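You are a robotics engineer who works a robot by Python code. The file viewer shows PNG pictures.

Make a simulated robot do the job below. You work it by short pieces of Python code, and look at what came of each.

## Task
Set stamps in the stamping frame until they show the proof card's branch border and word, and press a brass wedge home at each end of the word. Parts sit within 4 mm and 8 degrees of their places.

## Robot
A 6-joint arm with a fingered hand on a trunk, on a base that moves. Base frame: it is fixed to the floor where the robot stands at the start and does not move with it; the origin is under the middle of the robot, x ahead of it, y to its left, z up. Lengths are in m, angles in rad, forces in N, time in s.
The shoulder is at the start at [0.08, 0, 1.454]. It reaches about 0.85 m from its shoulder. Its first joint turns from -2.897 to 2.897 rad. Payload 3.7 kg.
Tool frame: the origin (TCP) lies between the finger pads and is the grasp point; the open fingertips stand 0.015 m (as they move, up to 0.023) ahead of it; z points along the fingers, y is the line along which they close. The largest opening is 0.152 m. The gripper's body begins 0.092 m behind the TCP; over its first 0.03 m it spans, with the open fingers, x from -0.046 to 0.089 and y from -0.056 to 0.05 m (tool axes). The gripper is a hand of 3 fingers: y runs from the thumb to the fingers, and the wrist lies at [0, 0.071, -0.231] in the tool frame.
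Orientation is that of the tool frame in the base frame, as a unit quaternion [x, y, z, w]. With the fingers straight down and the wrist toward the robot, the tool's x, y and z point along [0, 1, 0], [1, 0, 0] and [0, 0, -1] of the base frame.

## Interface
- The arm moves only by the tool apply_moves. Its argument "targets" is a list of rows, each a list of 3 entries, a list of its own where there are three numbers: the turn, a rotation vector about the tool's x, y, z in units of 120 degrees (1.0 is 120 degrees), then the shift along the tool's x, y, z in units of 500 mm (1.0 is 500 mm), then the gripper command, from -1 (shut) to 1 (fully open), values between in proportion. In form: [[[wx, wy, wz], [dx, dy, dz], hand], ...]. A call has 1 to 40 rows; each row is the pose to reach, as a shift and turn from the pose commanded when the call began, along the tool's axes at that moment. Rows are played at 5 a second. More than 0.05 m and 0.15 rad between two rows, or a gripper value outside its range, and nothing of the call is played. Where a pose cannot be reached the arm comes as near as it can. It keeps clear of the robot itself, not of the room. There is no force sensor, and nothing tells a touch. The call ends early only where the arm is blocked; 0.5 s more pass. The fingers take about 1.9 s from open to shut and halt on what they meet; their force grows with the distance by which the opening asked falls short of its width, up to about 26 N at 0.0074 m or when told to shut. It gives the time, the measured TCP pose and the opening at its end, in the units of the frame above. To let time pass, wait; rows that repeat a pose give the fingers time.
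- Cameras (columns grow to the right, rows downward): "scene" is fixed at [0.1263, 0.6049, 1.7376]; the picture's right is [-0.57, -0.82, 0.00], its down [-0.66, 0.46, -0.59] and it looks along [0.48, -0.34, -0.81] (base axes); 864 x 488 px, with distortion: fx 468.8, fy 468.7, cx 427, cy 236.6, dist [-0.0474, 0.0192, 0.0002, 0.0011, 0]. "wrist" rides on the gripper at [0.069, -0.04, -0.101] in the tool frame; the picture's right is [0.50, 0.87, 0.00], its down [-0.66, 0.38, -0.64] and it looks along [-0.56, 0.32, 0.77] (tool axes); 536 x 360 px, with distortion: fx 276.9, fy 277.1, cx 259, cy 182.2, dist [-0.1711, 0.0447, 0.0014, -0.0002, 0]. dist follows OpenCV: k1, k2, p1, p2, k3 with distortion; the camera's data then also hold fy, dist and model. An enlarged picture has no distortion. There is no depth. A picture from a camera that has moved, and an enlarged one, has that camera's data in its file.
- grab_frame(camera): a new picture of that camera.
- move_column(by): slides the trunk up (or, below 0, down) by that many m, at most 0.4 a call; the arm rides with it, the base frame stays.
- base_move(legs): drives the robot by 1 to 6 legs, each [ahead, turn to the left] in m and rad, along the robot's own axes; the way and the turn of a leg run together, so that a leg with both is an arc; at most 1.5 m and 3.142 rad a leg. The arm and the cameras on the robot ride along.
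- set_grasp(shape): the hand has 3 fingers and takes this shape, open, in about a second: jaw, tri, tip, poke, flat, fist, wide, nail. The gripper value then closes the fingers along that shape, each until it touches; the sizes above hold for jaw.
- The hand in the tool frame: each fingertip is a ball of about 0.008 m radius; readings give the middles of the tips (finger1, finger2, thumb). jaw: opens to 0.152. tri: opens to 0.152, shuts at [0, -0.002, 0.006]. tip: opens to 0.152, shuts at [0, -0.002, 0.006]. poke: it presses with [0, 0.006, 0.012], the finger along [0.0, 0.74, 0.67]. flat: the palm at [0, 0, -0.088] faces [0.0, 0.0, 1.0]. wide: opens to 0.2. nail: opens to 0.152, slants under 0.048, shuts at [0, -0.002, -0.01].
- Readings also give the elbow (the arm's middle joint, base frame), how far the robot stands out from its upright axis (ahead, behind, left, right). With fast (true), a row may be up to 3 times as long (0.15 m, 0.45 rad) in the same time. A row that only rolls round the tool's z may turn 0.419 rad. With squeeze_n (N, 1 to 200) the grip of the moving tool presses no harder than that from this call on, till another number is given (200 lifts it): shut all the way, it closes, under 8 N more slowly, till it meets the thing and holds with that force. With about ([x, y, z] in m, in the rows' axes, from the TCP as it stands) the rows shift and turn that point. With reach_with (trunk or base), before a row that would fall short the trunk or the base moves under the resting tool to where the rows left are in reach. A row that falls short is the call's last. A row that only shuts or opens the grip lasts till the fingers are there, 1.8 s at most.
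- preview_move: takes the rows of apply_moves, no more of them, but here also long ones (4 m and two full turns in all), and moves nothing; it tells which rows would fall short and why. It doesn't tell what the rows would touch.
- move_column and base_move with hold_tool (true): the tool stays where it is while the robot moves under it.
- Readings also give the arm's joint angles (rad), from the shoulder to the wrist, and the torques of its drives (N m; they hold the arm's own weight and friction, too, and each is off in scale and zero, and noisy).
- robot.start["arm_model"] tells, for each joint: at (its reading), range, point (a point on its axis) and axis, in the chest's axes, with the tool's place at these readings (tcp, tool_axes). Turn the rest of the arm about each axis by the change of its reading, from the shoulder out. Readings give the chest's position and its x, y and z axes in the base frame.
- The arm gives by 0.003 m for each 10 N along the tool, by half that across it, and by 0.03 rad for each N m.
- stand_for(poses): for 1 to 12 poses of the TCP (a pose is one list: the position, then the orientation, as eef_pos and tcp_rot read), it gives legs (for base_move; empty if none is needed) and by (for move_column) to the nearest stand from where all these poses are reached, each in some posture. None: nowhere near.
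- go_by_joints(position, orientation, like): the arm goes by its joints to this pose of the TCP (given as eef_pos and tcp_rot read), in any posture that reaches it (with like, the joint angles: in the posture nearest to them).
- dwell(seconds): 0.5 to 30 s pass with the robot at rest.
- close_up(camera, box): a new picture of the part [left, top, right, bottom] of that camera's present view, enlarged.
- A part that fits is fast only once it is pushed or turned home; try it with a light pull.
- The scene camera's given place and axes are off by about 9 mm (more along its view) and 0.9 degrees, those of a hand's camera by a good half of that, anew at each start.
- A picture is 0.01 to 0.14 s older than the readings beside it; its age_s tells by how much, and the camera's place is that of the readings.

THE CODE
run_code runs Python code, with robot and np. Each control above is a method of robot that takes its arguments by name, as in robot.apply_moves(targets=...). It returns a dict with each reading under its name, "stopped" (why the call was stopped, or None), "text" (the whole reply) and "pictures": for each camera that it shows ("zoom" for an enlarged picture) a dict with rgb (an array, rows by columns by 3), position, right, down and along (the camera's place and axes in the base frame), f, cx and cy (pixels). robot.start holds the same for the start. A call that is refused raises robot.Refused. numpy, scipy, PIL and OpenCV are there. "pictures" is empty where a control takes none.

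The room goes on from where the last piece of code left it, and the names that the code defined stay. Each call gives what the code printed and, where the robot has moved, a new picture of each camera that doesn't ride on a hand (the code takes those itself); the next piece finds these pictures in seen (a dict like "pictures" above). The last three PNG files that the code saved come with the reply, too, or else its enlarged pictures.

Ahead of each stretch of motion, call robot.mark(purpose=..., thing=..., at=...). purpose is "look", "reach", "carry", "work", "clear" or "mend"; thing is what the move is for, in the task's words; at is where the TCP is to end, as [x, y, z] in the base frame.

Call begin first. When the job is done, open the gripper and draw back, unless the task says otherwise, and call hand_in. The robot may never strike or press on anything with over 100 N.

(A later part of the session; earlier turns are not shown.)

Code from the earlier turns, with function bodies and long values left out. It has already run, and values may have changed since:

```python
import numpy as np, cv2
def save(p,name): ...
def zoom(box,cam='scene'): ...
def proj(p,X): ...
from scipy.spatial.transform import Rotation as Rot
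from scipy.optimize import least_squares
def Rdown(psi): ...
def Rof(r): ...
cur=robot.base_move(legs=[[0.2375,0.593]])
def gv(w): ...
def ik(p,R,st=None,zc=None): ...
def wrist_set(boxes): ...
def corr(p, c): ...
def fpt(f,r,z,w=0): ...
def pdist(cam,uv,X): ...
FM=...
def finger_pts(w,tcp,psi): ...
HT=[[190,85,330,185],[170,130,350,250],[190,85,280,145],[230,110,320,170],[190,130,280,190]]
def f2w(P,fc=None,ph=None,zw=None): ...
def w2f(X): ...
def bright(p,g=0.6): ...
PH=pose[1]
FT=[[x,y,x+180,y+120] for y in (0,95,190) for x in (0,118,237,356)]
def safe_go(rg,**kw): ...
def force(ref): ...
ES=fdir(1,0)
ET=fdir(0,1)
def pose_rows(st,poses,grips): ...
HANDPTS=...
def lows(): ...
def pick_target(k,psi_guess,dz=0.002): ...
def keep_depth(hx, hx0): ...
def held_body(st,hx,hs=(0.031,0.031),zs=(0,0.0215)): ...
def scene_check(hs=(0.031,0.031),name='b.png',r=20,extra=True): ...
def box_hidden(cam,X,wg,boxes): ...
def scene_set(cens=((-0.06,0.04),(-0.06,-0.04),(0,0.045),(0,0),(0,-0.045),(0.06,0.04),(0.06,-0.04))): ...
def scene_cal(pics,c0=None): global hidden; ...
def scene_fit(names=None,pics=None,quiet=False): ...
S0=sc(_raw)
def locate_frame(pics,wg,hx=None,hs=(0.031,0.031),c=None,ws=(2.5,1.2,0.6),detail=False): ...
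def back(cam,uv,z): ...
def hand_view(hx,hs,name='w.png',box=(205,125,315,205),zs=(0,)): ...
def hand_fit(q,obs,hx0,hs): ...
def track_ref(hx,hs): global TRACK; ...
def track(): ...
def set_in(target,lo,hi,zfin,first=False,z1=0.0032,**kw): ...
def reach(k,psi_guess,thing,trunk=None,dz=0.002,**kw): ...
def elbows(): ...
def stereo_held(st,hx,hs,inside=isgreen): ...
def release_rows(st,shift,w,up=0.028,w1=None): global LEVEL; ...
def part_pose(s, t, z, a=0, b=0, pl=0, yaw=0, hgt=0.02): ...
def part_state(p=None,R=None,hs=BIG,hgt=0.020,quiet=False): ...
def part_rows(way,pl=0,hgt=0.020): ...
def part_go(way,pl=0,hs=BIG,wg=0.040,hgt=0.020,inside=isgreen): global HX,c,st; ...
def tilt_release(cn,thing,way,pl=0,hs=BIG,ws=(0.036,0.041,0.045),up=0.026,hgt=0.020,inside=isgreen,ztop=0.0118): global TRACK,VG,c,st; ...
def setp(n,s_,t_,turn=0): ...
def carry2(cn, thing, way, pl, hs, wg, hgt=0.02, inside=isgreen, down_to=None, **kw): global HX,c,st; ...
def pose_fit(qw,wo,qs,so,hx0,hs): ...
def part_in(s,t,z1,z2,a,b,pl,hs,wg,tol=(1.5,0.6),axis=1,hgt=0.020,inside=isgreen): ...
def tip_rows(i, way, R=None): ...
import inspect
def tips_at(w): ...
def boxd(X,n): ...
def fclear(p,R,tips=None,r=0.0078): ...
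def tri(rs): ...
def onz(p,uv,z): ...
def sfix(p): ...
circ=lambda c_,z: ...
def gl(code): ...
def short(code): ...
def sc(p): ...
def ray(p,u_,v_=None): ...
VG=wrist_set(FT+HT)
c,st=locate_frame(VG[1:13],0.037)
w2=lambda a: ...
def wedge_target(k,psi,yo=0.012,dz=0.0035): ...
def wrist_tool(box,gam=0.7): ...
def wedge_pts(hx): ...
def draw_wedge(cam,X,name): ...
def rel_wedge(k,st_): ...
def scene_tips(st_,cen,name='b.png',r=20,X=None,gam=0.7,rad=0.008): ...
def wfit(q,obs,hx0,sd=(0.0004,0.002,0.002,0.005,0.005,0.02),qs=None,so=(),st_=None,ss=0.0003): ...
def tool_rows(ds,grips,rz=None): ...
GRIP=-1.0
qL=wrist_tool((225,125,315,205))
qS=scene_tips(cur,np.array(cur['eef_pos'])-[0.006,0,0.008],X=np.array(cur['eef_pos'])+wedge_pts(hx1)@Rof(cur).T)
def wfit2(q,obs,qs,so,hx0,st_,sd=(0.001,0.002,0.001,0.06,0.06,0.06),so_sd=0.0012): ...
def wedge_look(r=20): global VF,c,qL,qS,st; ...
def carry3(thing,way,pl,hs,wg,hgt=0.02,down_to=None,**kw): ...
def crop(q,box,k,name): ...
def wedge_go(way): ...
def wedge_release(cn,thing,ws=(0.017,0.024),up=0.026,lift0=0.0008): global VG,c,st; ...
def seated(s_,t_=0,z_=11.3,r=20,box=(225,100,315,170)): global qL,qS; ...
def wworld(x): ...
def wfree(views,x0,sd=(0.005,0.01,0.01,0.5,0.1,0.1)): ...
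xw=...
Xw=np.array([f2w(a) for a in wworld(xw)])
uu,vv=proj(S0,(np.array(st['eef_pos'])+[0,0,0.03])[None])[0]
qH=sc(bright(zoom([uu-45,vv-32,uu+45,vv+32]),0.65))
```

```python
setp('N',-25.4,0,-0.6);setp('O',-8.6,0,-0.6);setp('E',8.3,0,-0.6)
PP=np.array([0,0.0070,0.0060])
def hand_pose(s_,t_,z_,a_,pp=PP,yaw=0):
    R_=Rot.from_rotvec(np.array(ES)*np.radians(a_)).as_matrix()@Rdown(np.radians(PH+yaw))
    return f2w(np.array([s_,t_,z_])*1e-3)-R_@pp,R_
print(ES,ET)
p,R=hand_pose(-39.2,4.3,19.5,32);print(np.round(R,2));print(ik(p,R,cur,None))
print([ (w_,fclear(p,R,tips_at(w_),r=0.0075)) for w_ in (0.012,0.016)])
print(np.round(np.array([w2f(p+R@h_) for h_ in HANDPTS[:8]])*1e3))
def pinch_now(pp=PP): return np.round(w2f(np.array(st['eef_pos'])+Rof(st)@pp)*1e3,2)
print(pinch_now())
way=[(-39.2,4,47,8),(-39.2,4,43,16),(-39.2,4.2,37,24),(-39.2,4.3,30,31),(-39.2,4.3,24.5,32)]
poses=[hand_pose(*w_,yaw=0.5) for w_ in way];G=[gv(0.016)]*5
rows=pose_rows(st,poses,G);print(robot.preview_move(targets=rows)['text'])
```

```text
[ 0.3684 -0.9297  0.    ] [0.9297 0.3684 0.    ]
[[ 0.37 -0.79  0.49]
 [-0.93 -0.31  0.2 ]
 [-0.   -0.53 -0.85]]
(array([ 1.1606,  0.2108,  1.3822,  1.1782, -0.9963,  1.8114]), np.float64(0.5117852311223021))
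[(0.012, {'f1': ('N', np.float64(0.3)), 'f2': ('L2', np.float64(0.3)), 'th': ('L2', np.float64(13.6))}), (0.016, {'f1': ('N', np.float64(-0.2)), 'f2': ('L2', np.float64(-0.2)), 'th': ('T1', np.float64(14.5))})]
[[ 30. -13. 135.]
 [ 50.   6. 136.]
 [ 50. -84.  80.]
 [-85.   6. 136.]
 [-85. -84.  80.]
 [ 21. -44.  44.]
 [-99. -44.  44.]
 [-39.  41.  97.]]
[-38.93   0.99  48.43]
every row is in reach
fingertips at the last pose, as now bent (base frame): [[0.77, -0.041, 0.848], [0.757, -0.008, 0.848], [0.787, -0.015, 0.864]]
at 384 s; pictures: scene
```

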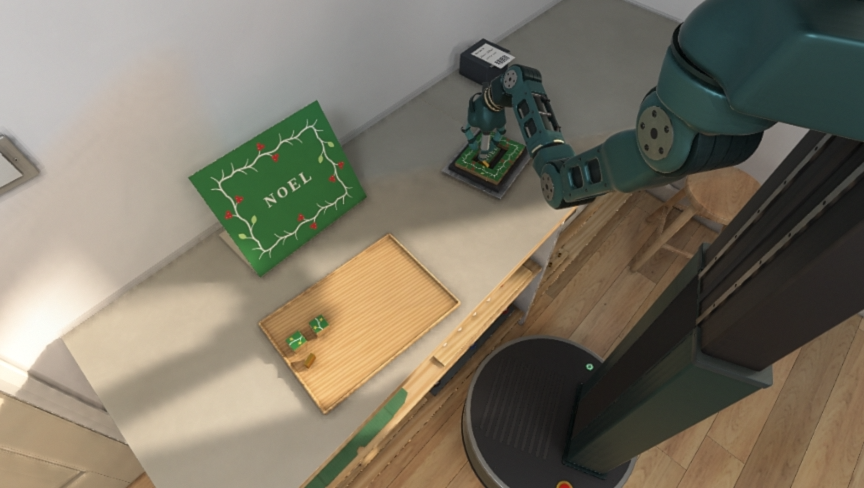

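```python
way=[(-39.2,4,47,8),(-39.2,4,43,16),(-39.2,4.2,38,24),(-39.2,4.3,31,31),(-39.2,4.3,26,32)]
poses=[hand_pose(*w_,yaw=0.5) for w_ in way];G=[gv(0.016)]*5
robot.mark(purpose='mend',thing='brass wedge for the left end',at=list(map(float,hand_pose(-39.2,4.3,19.5,32)[0])))
safe_go((pose_rows(st,poses,G),G[-1]))
def mend_look(wg=0.016,box=(225,125,315,205)):
    global c,st,VG,qL,qS,qT
    VG=wrist_set(FT+HT);c,st=locate_frame(VG[1:13],wg)
    Xw=np.array([f2w(a) for a in wworld(xw)])
    qT=wrist_tool(box);qL=corr(qT,c);print('wrist',draw_wedge(qL,Xw,'w.png')[[0,1,2,3,8,9]].tolist())
    qS=scene_tips(st,Xw[:4].mean(0),X=Xw,gam=0.62);print('pinch point',pinch_now(),fclear(np.array(st['eef_pos']),Rof(st),r=0.0075))
mend_look()
```

```text
t 385.7 stopped None pos [0.7693, -0.0231, 0.8592] psi 22.13 w 0.0165 chest [0.225, 0.067, 1.365] base [0.2234, 0.0668, 0.588]
  tips [[0.0142, 0.0079, 0.0061], [-0.0143, 0.0084, 0.0062], [-0.0006, -0.0159, 0.0063]] q [1.162, 0.211, 0.0, 1.41, 1.168, -1.014, 1.831]
edges oT:30(-2.5) oB:14(-0.1) oL:13(-0.3) | T1:32(0.3) B1:1(1.4) B2:13(1.1) L1:20(1.5) T2:28(1.1) T3:9(1.6) L2:4(0.5) B3:26(0.5) R1:10(1.3) BL:17(1.1) O:31(2.9) E:33(3.6) R2:9(1.5) TL:8(0.7) L:46(1.0)
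seen tool [ 0.7714 -0.0215  0.8578] psi 22.32 z axis [ 0.49    0.1979 -0.849 ] | minus reading [ 2.12  1.56 -1.39] sd [0.87 1.01 0.81 0.16 0.14 0.07]
wrist [[500.0, 426.0], [578.0, 319.0], [941.0, 481.0], [856.0, 577.0], [490.0, 199.0], [534.0, 133.0]]
[421. 124.] 45
[345. 224.] 46
[286.  79.] 46
[[372. 206.]
 [394. 176.]
 [491. 280.]
 [469. 310.]]
pinch point [-39.3    6.16  26.1 ] {'f1': ('N', np.float64(6.3)), 'f2': ('L2', np.float64(5.9)), 'th': ('T1', np.float64(19.5))}
at 386 s; pictures: scene, w.png, b.png
```

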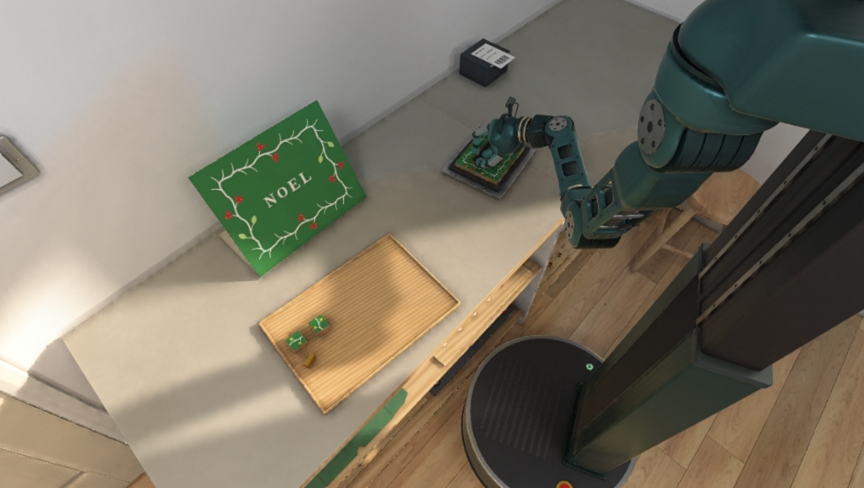

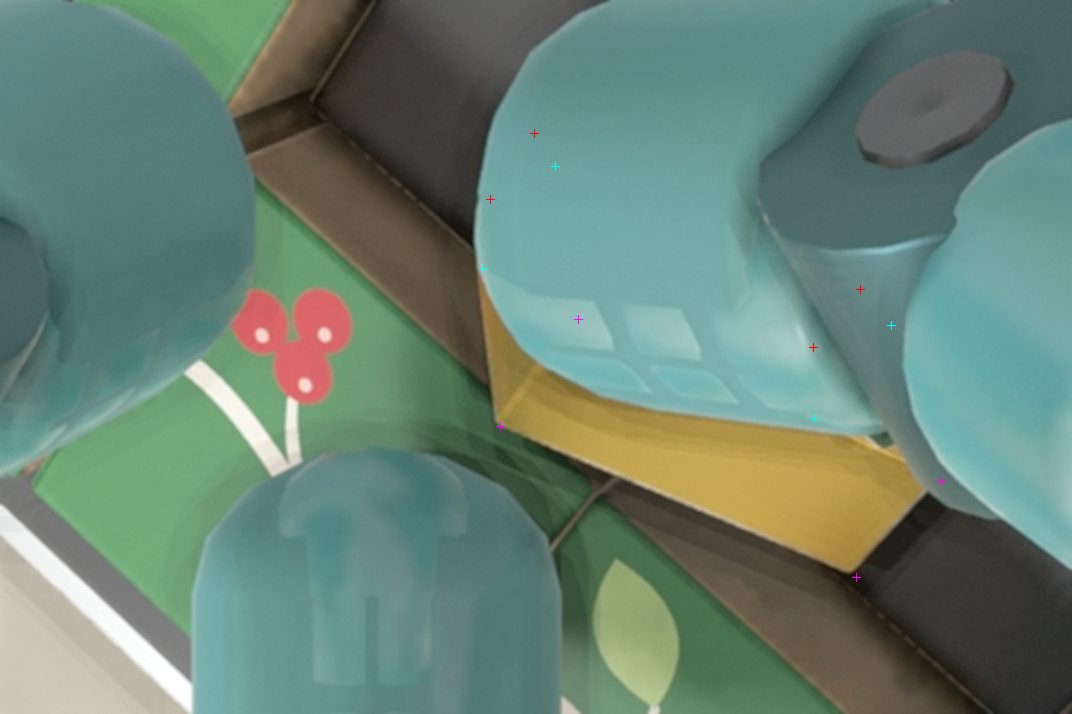

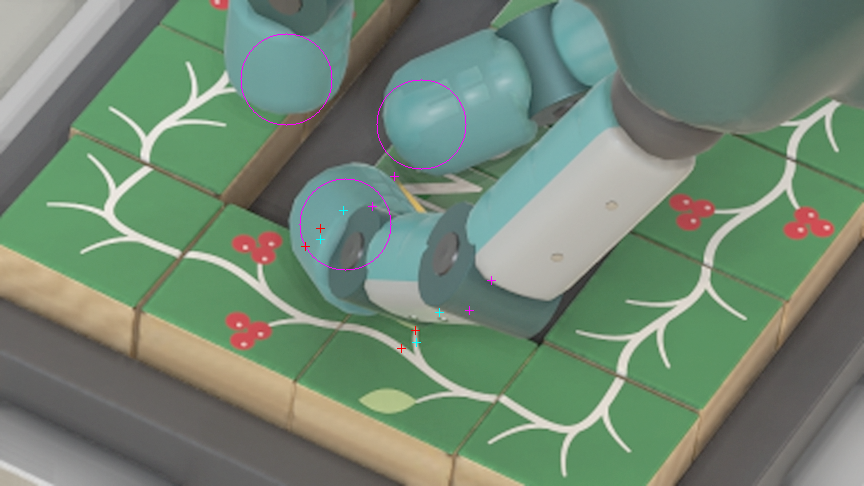

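```python
poses=[hand_pose(-39.2,4.6,22,32,yaw=0.6),hand_pose(-39.2,4.4,19.7,32,yaw=0.6)]
tq=cur['joint torques'];safe_go((pose_rows(st,poses,[GRIP]*2),GRIP));mend_look();force(tq)
```

```text
t 386.5 stopped None pos [0.7667, -0.0238, 0.8527] psi 22.27 w 0.0165 chest [0.2247, 0.0669, 1.365] base [0.2234, 0.0668, 0.588]
  tips [[0.0142, 0.0079, 0.0061], [-0.0143, 0.0084, 0.0062], [-0.0006, -0.0159, 0.0063]] q [1.169, 0.208, 0.0, 1.388, 1.183, -1.011, 1.803]
edges oT:37(-2.4) oB:12(-0.8) oL:3(-0.5) | T1:30(0.6) B1:3(0.3) B2:14(1.6) L1:17(2.2) T2:25(1.5) T3:8(1.4) L2:6(0.2) B3:24(1.0) N:5(2.9) R1:11(1.5) BL:22(0.9) O:38(2.1) E:31(0.7) R2:5(2.0) TL:11(1.2) L:42(1.7)
seen tool [ 0.7682 -0.0226  0.8514] psi 22.22 z axis [ 0.4929  0.2028 -0.8461] | minus reading [ 1.52  1.24 -1.29] sd [0.98 0.98 0.78 0.14 0.15 0.07]
wrist [[409.0, 419.0], [486.0, 308.0], [869.0, 477.0], [783.0, 576.0], [410.0, 185.0], [454.0, 117.0]]
[433. 158.] 45
[357. 258.] 46
[299. 113.] 45
[[372. 206.]
 [394. 176.]
 [491. 280.]
 [469. 310.]]
pinch point [-39.56   2.84  19.69] {'f1': ('N', np.float64(-0.2)), 'f2': ('L2', np.float64(-0.5)), 'th': ('L2', np.float64(13.8))}
force about [ 2. -0. -2.]
at 386 s; pictures: scene, w.png, b.png
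```

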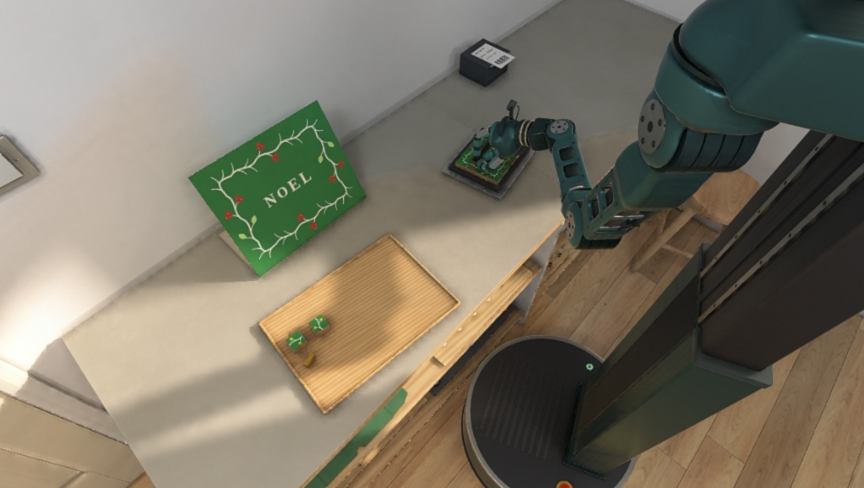

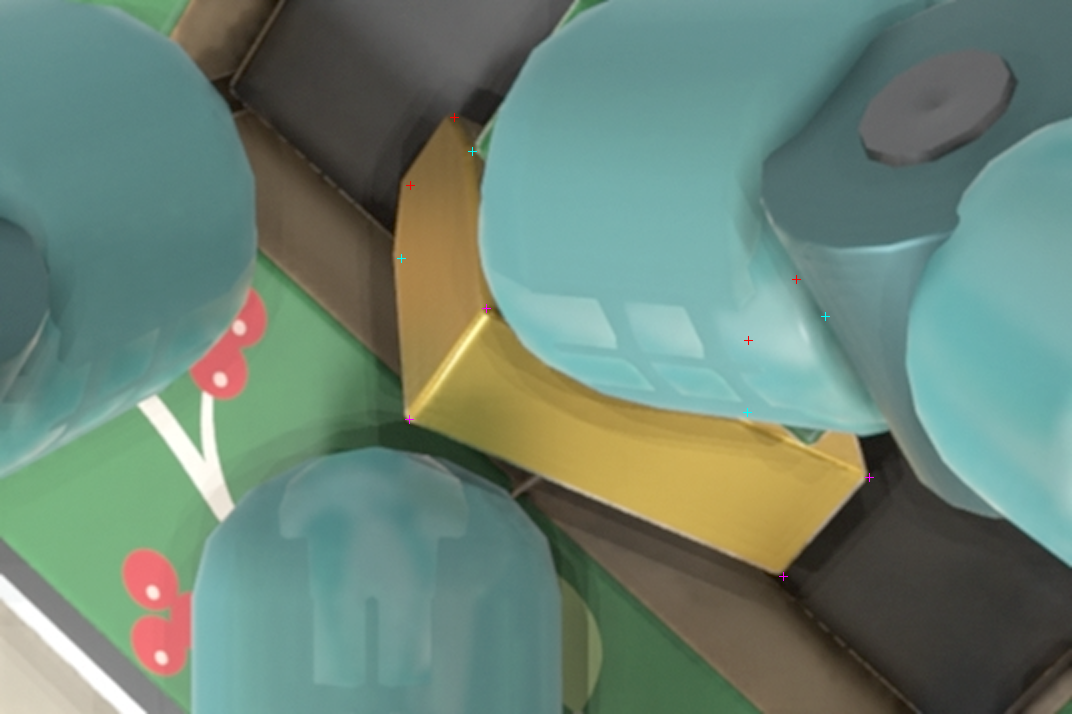

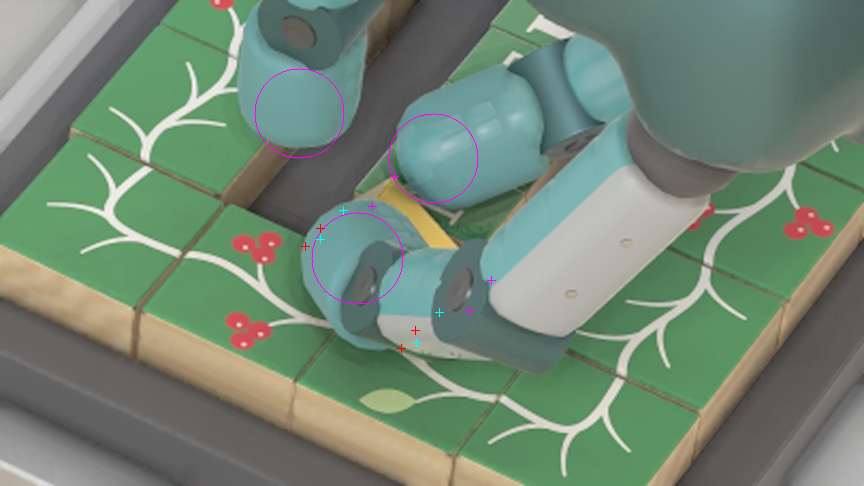

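```python
poses=[hand_pose(-39.3,4.0,19.0,32.1,yaw=0.6)]
tq=cur['joint torques'];safe_go((pose_rows(st,poses,[gv(0.013)]),gv(0.013)));mend_look(0.013);force(tq)
def wedge_in_tool(x,st_):
    Xw=np.array([f2w(a) for a in wworld(x)]);Xt=(Xw-np.array(st_['eef_pos']))@Rof(st_);X0=wedge_pts(np.zeros(6))
    r=Rot.align_vectors(Xt-Xt.mean(0),X0-X0.mean(0))[0];return np.r_[Xt.mean(0)-r.apply(X0.mean(0)),r.as_rotvec()]
hx1=wedge_in_tool(xw,st);print(np.round(hx1[:3]*1e3,2),np.round(np.degrees(hx1[3:]),1));print(np.round(wedge_pts(hx1)[:4]*1e3,1))
```

```text
t 387.1 stopped None pos [0.7685, -0.0229, 0.8533] psi 22.13 w 0.0145 chest [0.2248, 0.0669, 1.365] base [0.2234, 0.0668, 0.588]
  tips [[0.0092, 0.0051, 0.0037], [-0.0099, 0.0051, 0.0045], [-0.0002, -0.0093, 0.0032]] q [1.161, 0.204, 0.0, 1.396, 1.173, -0.993, 1.805]
edges oT:36(-1.8) oB:13(-0.5) oL:12(-0.3) sTf:2(-4.0) | T1:27(0.9) B1:1(0.1) B2:5(2.6) L1:17(1.9) T2:27(1.9) T3:10(0.9) L2:2(1.6) B3:36(0.7) N:3(4.1) R1:11(3.0) BL:21(1.1) O:33(2.6) E:30(0.7) R2:7(3.4) TL:10(1.8) L:44(1.7)
seen tool [ 0.7703 -0.0225  0.8512] psi 22.11 z axis [ 0.4969  0.1861 -0.8476] | minus reading [ 1.8   0.39 -2.12] sd [0.86 0.93 0.77 0.14 0.13 0.07]
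wrist [[424.0, 452.0], [502.0, 340.0], [883.0, 507.0], [798.0, 606.0], [420.0, 218.0], [464.0, 151.0]]
[409. 152.] 45
[353. 220.] 46
[328. 125.] 45
[[372. 206.]
 [394. 176.]
 [491. 280.]
 [469. 310.]]
pinch point [-38.75   4.78  19.46] {'f1': ('N', np.float64(3.2)), 'f2': ('L2', np.float64(2.3)), 'th': ('N', np.float64(12.5))}
force about [-5.  2.  3.]
[-0.32 18.77  5.15] [ 2.3 -1.6 -0.4]
[[-4.7  6.1  4.5]
 [ 3.9  6.   4.8]
 [ 4.1 31.5  5.8]
 [-4.5 31.5  5.5]]
at 387 s; pictures: scene, w.png, b.png
```

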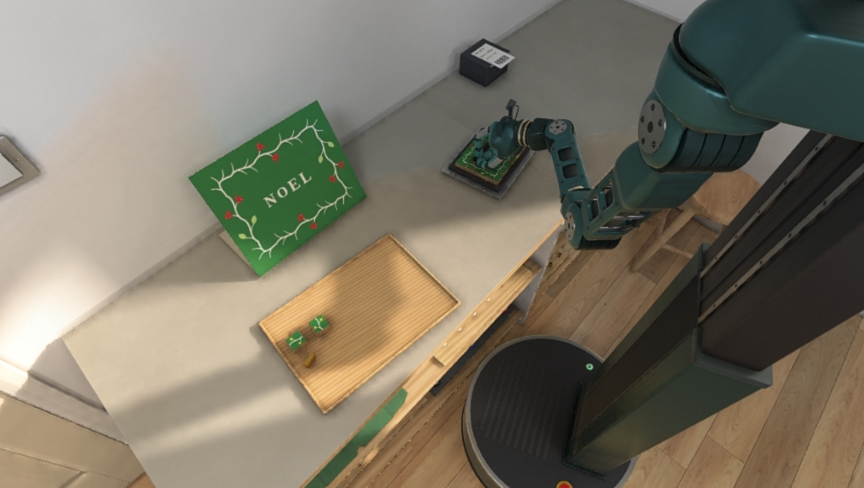

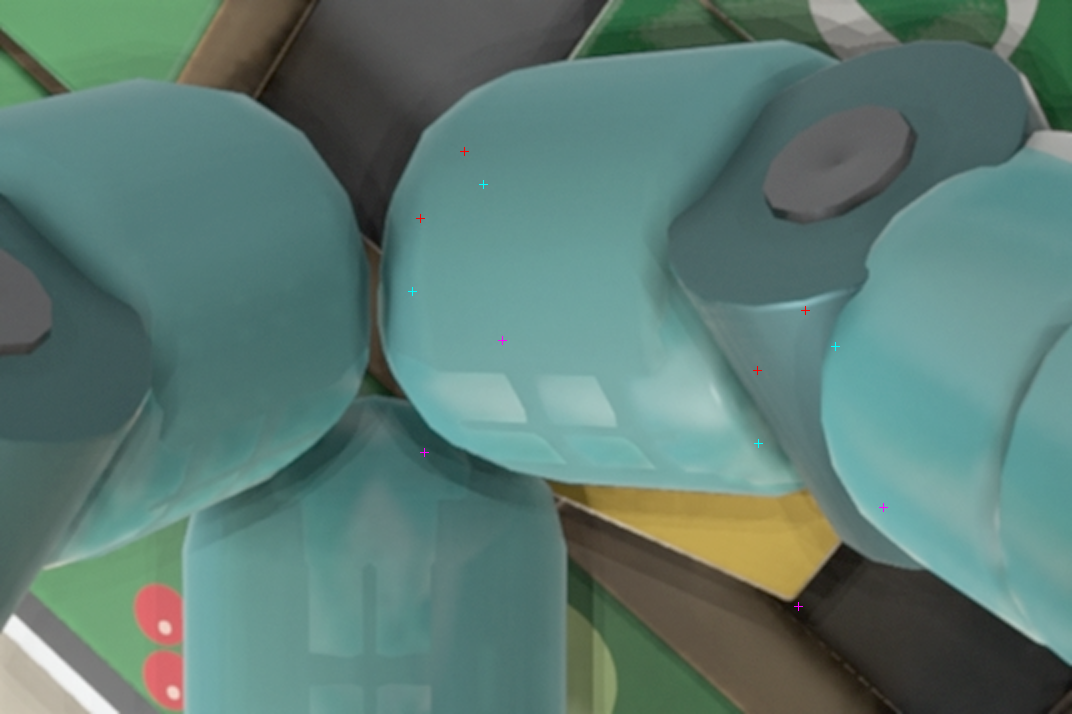

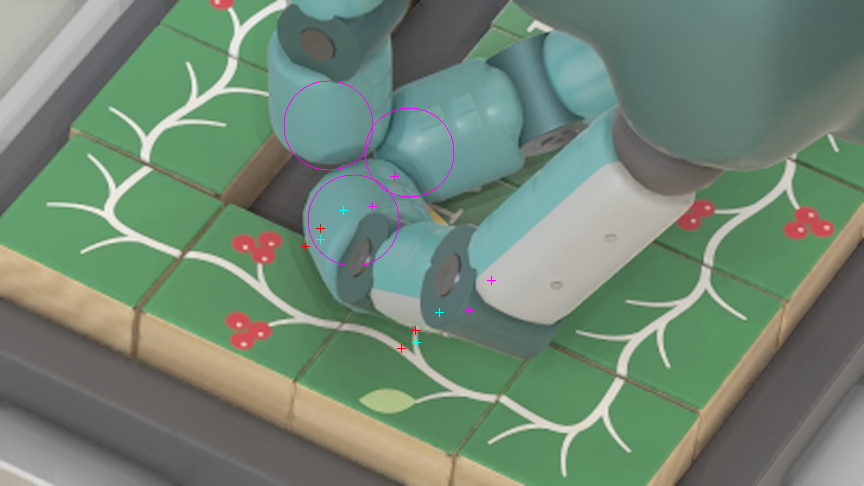

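```python
qT0=qT
poses=[hand_pose(-38.9,4.6,22.3,32.1,yaw=0.6)]
tq=cur['joint torques'];safe_go((pose_rows(st,poses,[GRIP]),GRIP));mend_look(0.013);force(tq)
```

```text
t 387.8 stopped None pos [0.7674, -0.023, 0.8553] psi 22.81 w 0.013 chest [0.2249, 0.0668, 1.365] base [0.2234, 0.0668, 0.588]
  tips [[0.0142, 0.0077, 0.0058], [-0.0132, 0.0079, 0.0065], [0.0005, -0.0152, 0.0056]] q [1.162, 0.206, 0.0, 1.4, 1.173, -1.005, 1.806]
edges oT:34(-1.6) oB:13(-0.3) oL:12(-0.2) | T1:28(0.8) B1:1(0.3) B2:5(2.7) L1:20(1.6) T2:26(1.8) T3:10(1.2) B3:28(0.5) BR:1(3.7) R1:10(3.7) BL:20(1.1) O:37(2.5) E:33(0.6) R2:7(4.0) TL:9(1.3) L:45(1.5)
seen tool [ 0.7704 -0.022   0.8527] psi 22.69 z axis [ 0.4954  0.1897 -0.8477] | minus reading [ 2.95  0.99 -2.63] sd [0.87 0.94 0.78 0.14 0.13 0.07]
wrist [[443.0, 443.0], [523.0, 332.0], [898.0, 501.0], [811.0, 599.0], [438.0, 210.0], [483.0, 144.0]]
[424. 145.] 45
[348. 242.] 46
[297. 100.] 45
[[372. 206.]
 [394. 176.]
 [491. 280.]
 [469. 310.]]
pinch point [-39.16   5.01  20.95] {'f1': ('N', np.float64(1.6)), 'f2': ('L2', np.float64(0.6)), 'th': ('T1', np.float64(15.6))}
force about [ 1. -1.  0.]
at 388 s; pictures: scene, w.png, b.png
```

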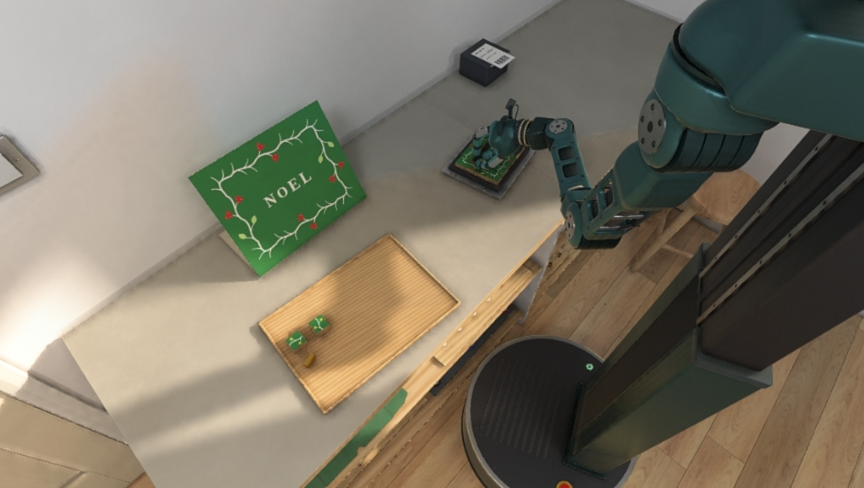

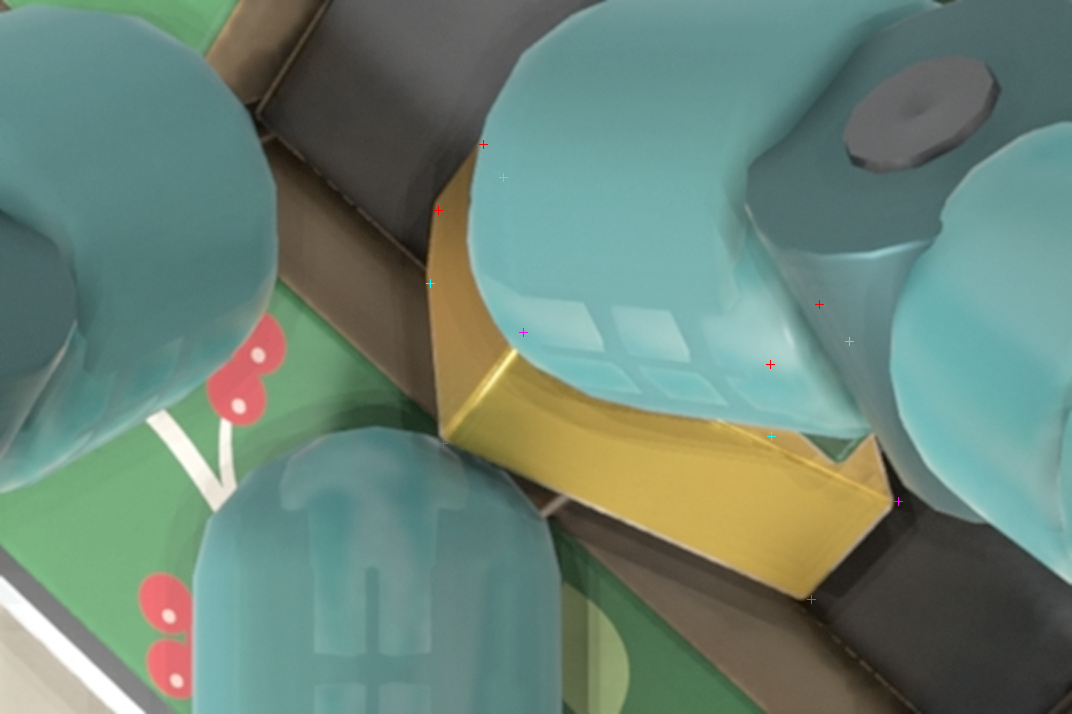

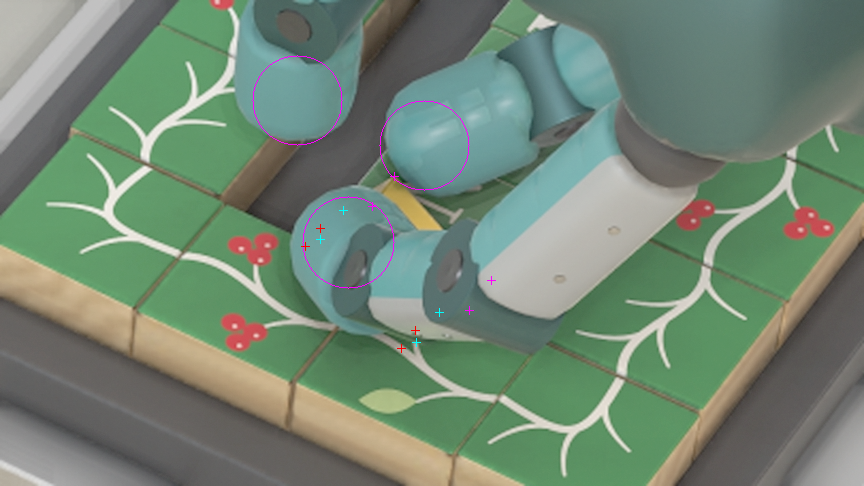

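```python
poses=[hand_pose(-39.0,4.4,19.0,32.1,yaw=0.8)]
tq=cur['joint torques'];safe_go((pose_rows(st,poses,[GRIP]),GRIP));mend_look(0.013);force(tq)
hx1=wedge_in_tool(xw,st);print(np.round(wedge_pts(hx1)[:4]*1e3,1))
```

```text
t 388.3 stopped None pos [0.768, -0.0244, 0.8531] psi 22.22 w 0.0136 chest [0.225, 0.0668, 1.365] base [0.2234, 0.0668, 0.588]
  tips [[0.0142, 0.0077, 0.0058], [-0.0129, 0.0081, 0.0066], [0.0005, -0.0152, 0.0056]] q [1.169, 0.211, 0.0, 1.386, 1.183, -1.012, 1.805]
edges oT:35(-1.7) oB:13(-0.4) oL:11(-0.2) | T1:28(0.9) B1:1(0.5) B2:5(2.6) L1:20(1.9) T2:26(2.1) T3:9(1.0) B3:27(0.6) N:2(4.2) BR:1(3.7) R1:10(3.7) BL:21(1.1) O:38(2.3) E:33(0.5) R2:7(4.0) TL:9(1.5) L:45(1.4)
seen tool [ 0.77   -0.0225  0.8522] psi 22.20 z axis [ 0.4937  0.2005 -0.8462] | minus reading [ 1.98  1.9  -0.87] sd [0.87 0.92 0.79 0.14 0.13 0.07]
wrist [[432.0, 441.0], [510.0, 331.0], [888.0, 499.0], [803.0, 597.0], [430.0, 207.0], [474.0, 140.0]]
[427. 147.] 45
[352. 244.] 46
[300. 102.] 45
[[372. 206.]
 [394. 176.]
 [491. 280.]
 [469. 310.]]
pinch point [-38.95   4.51  20.51] {'f1': ('N', np.float64(1.0)), 'f2': ('L2', np.float64(0.1)), 'th': ('T1', np.float64(15.4))}
force about [ 3. -2. -3.]
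[[-4.5  6.4  5.6]
 [ 4.1  6.3  5.7]
 [ 4.2 31.8  6.7]
 [-4.4 31.9  6.6]]
at 388 s; pictures: scene, w.png, b.png
```

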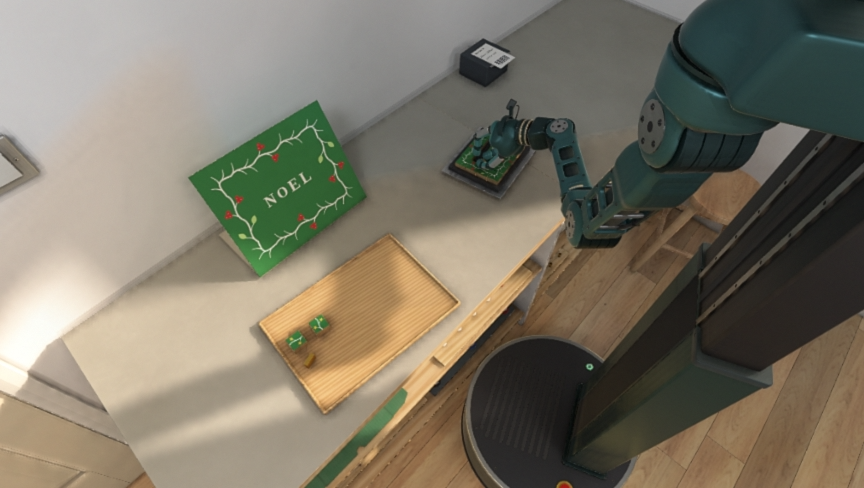

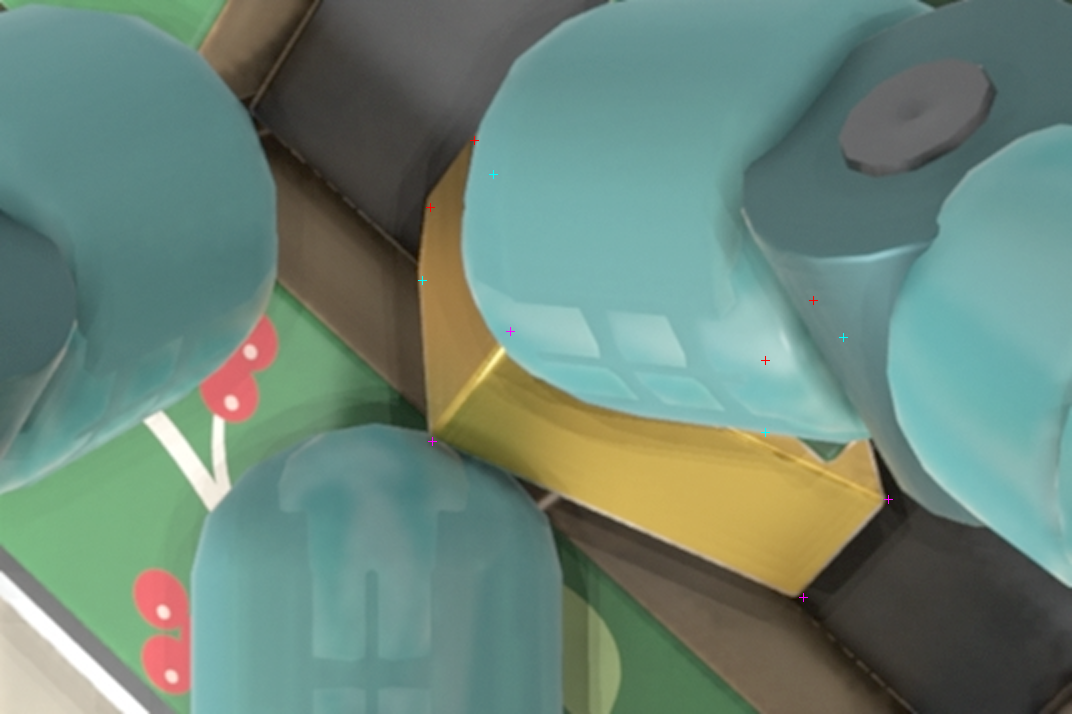

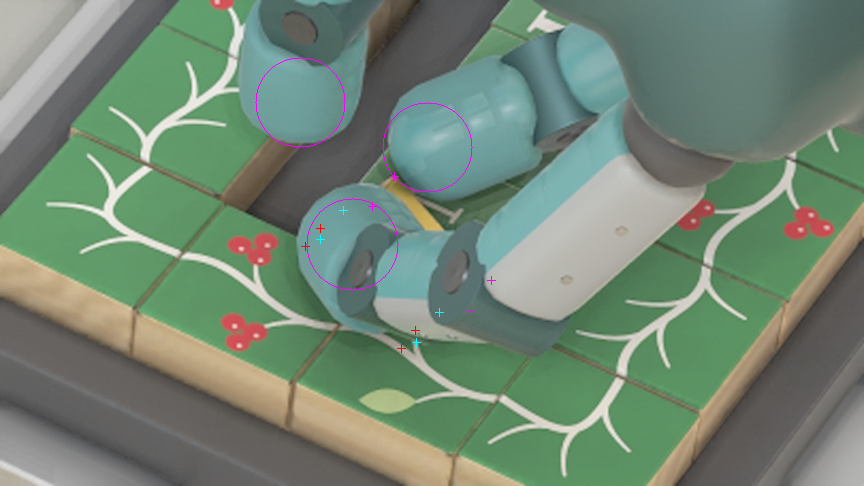

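```python
poses=[hand_pose(-38.95,3.9,18.6,32.2,yaw=0.7),hand_pose(-38.95,3.6,17.2,32.2,yaw=0.7),hand_pose(-38.95,3.6,17.2,32.2,yaw=0.7)]
tq=cur['joint torques'];safe_go((pose_rows(st,poses,[-1.0]*3),-1.0));mend_look(0.008);force(tq)
hx1=wedge_in_tool(xw,st);print(np.round(wedge_pts(hx1)[:4]*1e3,1))
print([np.round(w2f(np.array(st['eef_pos'])+Rof(st)@np.array(tp))*1e3,1) for tp in cur['fingertips']])
```

```text
t 389.4 stopped None pos [0.7664, -0.0236, 0.8519] psi 22.43 w 0.004 chest [0.2245, 0.0669, 1.365] base [0.2234, 0.0668, 0.588]
  tips [[0.0093, 0.0059, 0.0057], [-0.0099, 0.0059, 0.0068], [0.0002, -0.0044, 0.0039]] q [1.171, 0.209, 0.0, 1.381, 1.19, -1.011, 1.792]
edges oT:40(-1.5) oB:13(-0.0) oL:1(-0.9) | T1:30(1.1) B1:1(0.8) B2:7(2.5) L1:18(0.6) T2:24(2.1) T3:9(0.9) B3:24(0.6) N:6(2.1) BL:17(0.6) O:39(2.0) E:32(0.5) TL:14(1.6) L:43(1.7)
seen tool [ 0.7685 -0.0231  0.8497] psi 22.28 z axis [ 0.4958  0.1981 -0.8455] | minus reading [ 2.09  0.54 -2.18] sd [1.03 0.9  0.86 0.13 0.15 0.08]
wrist [[390.0, 436.0], [468.0, 325.0], [854.0, 495.0], [768.0, 595.0], [393.0, 201.0], [437.0, 133.0]]
[413. 170.] 45
[358. 239.] 45
[354. 156.] 45
[[372. 206.]
 [394. 176.]
 [491. 280.]
 [469. 310.]]
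pinch point [-38.96   2.92  18.  ] {'f1': ('N', np.float64(-0.4)), 'f2': ('L2', np.float64(-1.4)), 'th': ('N', np.float64(7.6))}
force about [ 0.  2. -1.]
[[-4.5  3.7  4.3]
 [ 4.1  3.7  4.5]
 [ 4.2 29.1  5.4]
 [-4.4 29.2  5.2]]
[array([-29.7,   3.8,  18.9]), array([-48.9,   4.2,  17.9]), array([-38.9,  11.4,  25.9])]
at 389 s; pictures: scene, w.png, b.png
```

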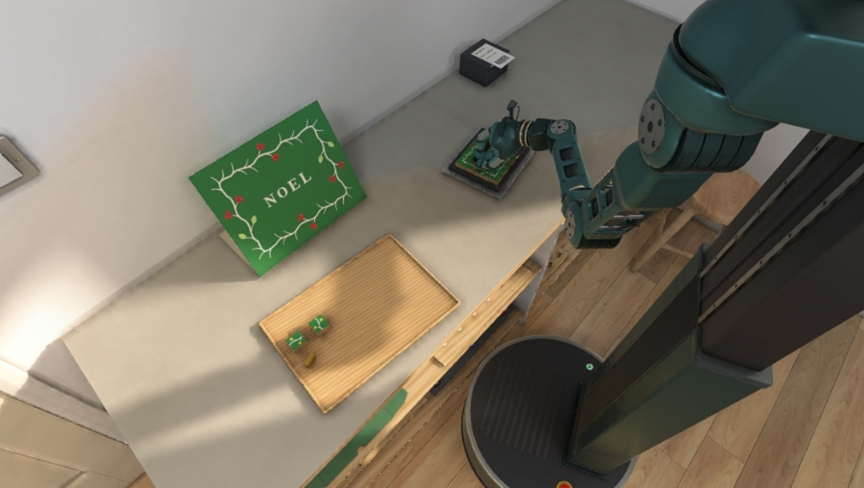

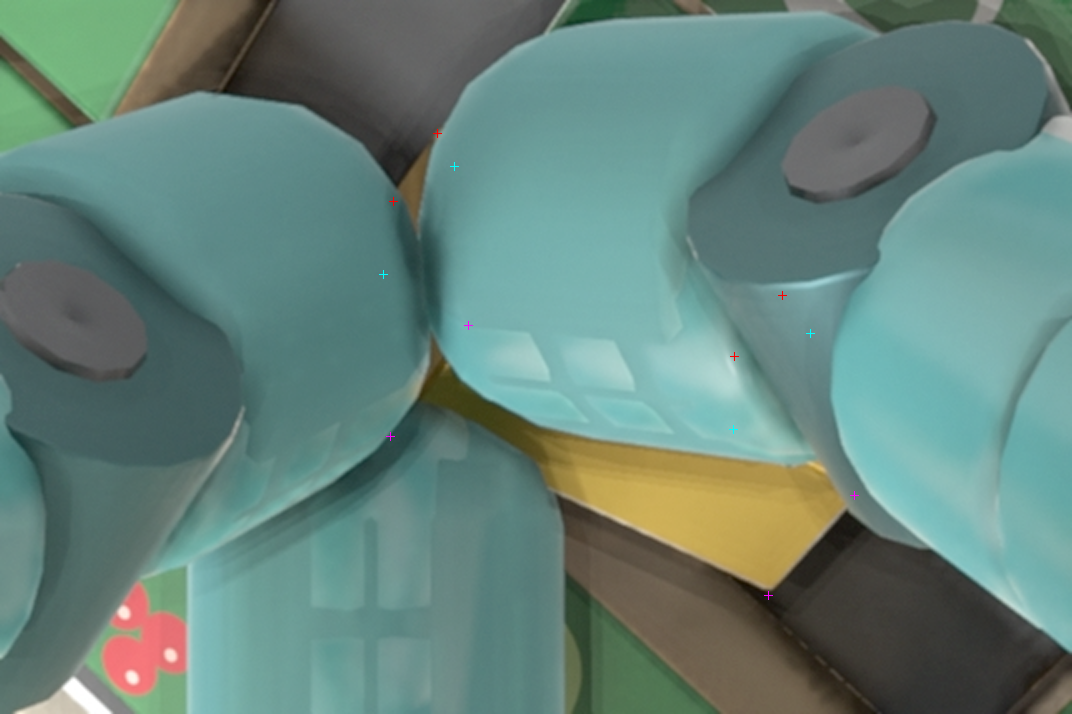

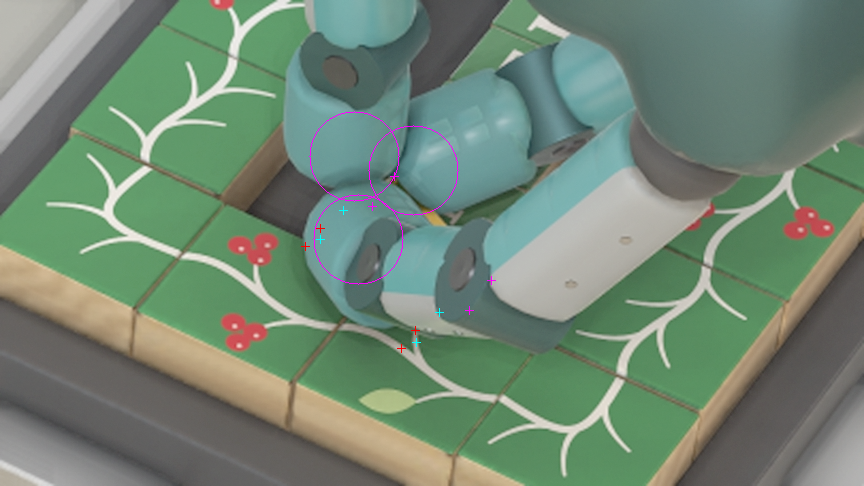

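```python
HX=wedge_in_tool(xw,st)
poses=[hand_pose(-38.95,2.4,21.8,32.2,yaw=0.7)]
tq=cur['joint torques'];safe_go((pose_rows(st,poses,[-1.0]),-1.0));wedge_look();force(tq);print(pinch_now())
```

```text
t 390.0 stopped None pos [0.7669, -0.0258, 0.8528] psi 22.82 w 0.0026 chest [0.2253, 0.0668, 1.3649] base [0.2234, 0.0668, 0.588]
  tips [[0.0093, 0.0059, 0.0057], [-0.0099, 0.0059, 0.0068], [-0.0006, -0.0035, 0.005]] q [1.171, 0.211, 0.0, 1.389, 1.176, -1.021, 1.801]
edges oT:41(-1.3) oB:14(-0.0) oL:8(-0.0) sTf:2(-4.5) | T1:28(1.2) B1:1(0.7) B2:7(2.3) L1:5(0.7) T2:25(2.1) T3:8(0.9) B3:25(0.5) N:5(2.7) BR:1(2.5) R1:11(5.2) BL:20(1.3) O:34(2.1) E:38(0.6) R2:6(5.3) TL:17(1.6) L:43(1.9)
seen tool [ 0.7682 -0.0231  0.8507] psi 22.91 z axis [ 0.4884  0.1961 -0.8503] | minus reading [ 1.26  2.66 -2.09] sd [0.9  0.86 0.76 0.13 0.13 0.07]
wrist [[854.0, 495.0], [768.0, 595.0], [437.0, 133.0]]
scene [[411.0, 180.0], [434.0, 151.0], [532.0, 253.0], [510.0, 283.0], [360.0, 215.0], [383.0, 185.0], [480.0, 286.0], [458.0, 316.0], [345.0, 222.0], [360.0, 203.0], [457.0, 304.0], [443.0, 323.0]]
bottom [-39.29   6.02  -3.1 ] far up 33.8 right up -1.3 turn 1.7 
  corners [[-43.9, 16.5, 4.0], [-35.3, 16.7, 4.0], [-34.7, -4.4, -10.2], [-43.3, -4.7, -10.2]] 
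  tips low {'f1': [-29.7, 3.5, 12.4], 'f2': [-48.9, 3.7, 11.3], 'th': [-39.7, 10.9, 17.9]}
{'f1': ('N', np.float64(0.3)), 'f2': ('L2', np.float64(-0.8)), 'th': ('N', np.float64(7.2))}
force about [-1. -1.  3.]
[-38.94   2.51  19.01]
at 390 s; pictures: scene, w.png, b.png
```

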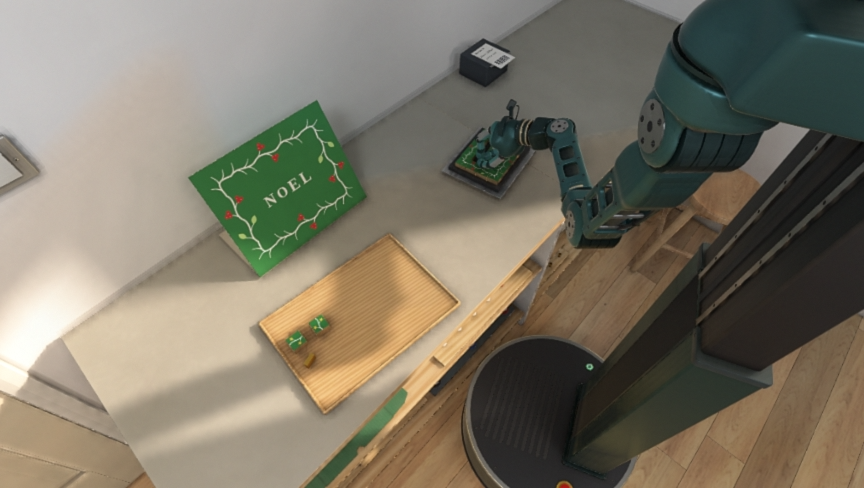

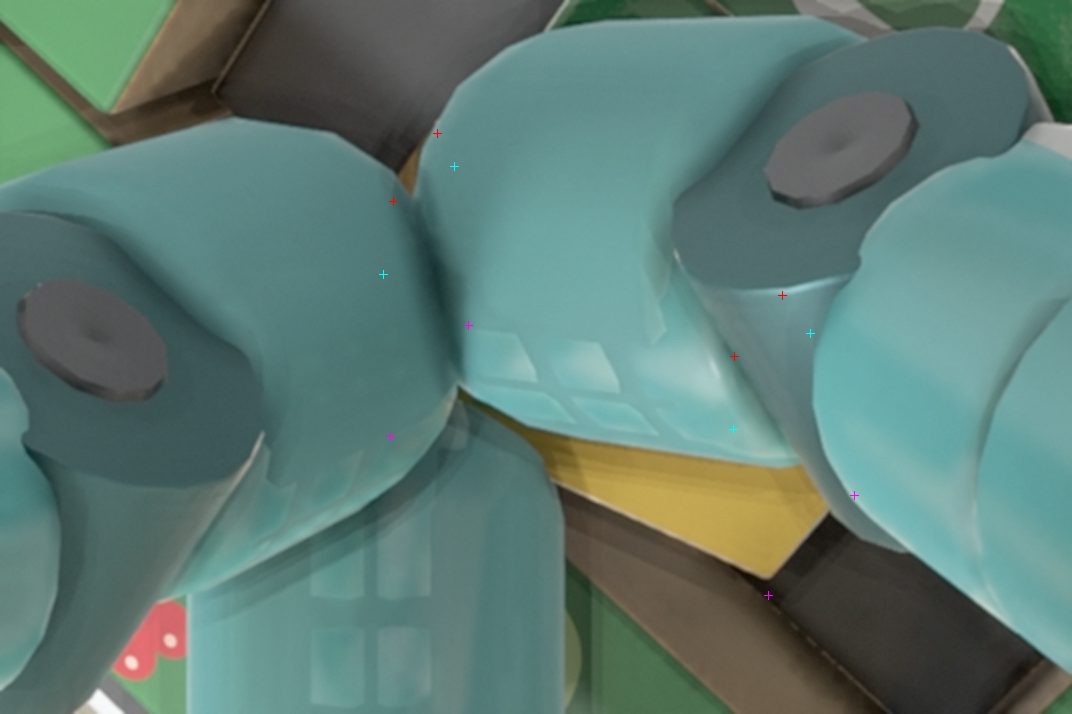

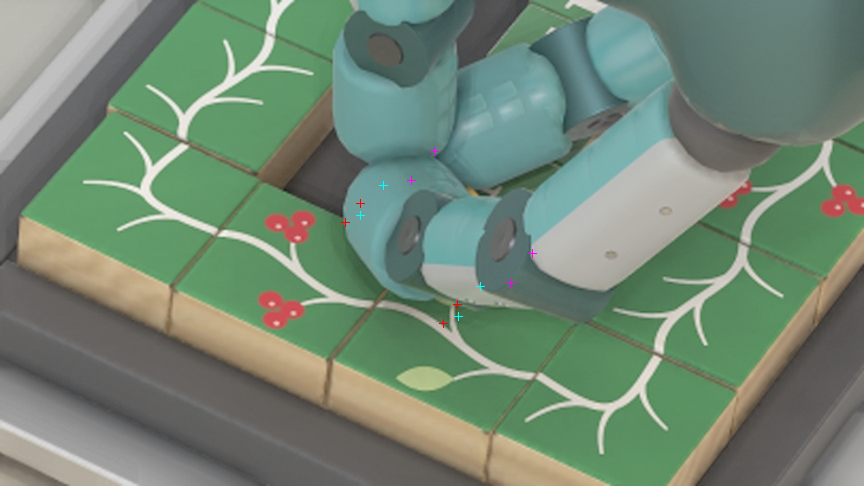

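```python
poses=[hand_pose(-38.95,2.4,22.5,32.0,yaw=1.2)]
tq=cur['joint torques'];safe_go((pose_rows(st,poses,[-1.0]),-1.0));wedge_look();force(tq);print(pinch_now())
Xw=np.array([f2w(a) for a in wworld(xw)]);print(draw_wedge(corr(qL,c),Xw,'a.png')[[2,3,8,9]])
```

```text
t 390.6 stopped None pos [0.7637, -0.0248, 0.8585] psi 23.22 w 0.0027 chest [0.2249, 0.0669, 1.365] base [0.2234, 0.0668, 0.588]
  tips [[0.0093, 0.0059, 0.0057], [-0.0099, 0.0059, 0.0068], [-0.0006, -0.0035, 0.005]] q [1.175, 0.202, 0.0, 1.415, 1.171, -1.028, 1.808]
edges oT:40(-2.0) oB:15(-0.4) oL:11(0.3) | T1:29(0.8) B2:17(1.5) L1:8(1.1) T2:26(1.5) T3:9(1.3) B3:32(1.0) N:10(2.9) BR:7(4.8) R1:11(1.7) BL:20(1.7) O:31(1.6) E:30(0.8) R2:7(2.1) TL:19(0.8) L:29(2.4)
seen tool [ 0.7667 -0.0241  0.8556] psi 23.17 z axis [ 0.4938  0.1935 -0.8477] | minus reading [ 3.02  0.74 -2.88] sd [0.89 0.94 0.77 0.15 0.14 0.07]
wrist [[854.0, 495.0], [768.0, 595.0], [437.0, 133.0]]
scene [[413.0, 181.0], [436.0, 151.0], [534.0, 254.0], [512.0, 284.0], [361.0, 215.0], [384.0, 185.0], [482.0, 286.0], [459.0, 316.0], [346.0, 222.0], [361.0, 203.0], [458.0, 304.0], [444.0, 323.0]]
bottom [-38.79   4.49   1.82] far up 34.0 right up -1.0 turn 1.8 
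  corners [[-43.4, 14.9, 8.9], [-34.8, 15.2, 9.0], [-34.2, -5.9, -5.3], [-42.7, -6.2, -5.3]] 
  tips low {'f1': [-29.3, 1.8, 17.4], 'f2': [-48.5, 2.1, 16.2], 'th': [-39.4, 9.2, 22.8]}
{'f1': ('N', np.float64(5.3)), 'f2': ('L2', np.float64(4.1)), 'th': ('N', np.float64(11.6))}
force about [-0. -0. -1.]
[-38.56   0.88  23.9 ]
[[852. 447.]
 [769. 543.]
 [408. 163.]
 [451.  97.]]
at 391 s; pictures: scene, w.png, b.png, a.png
```

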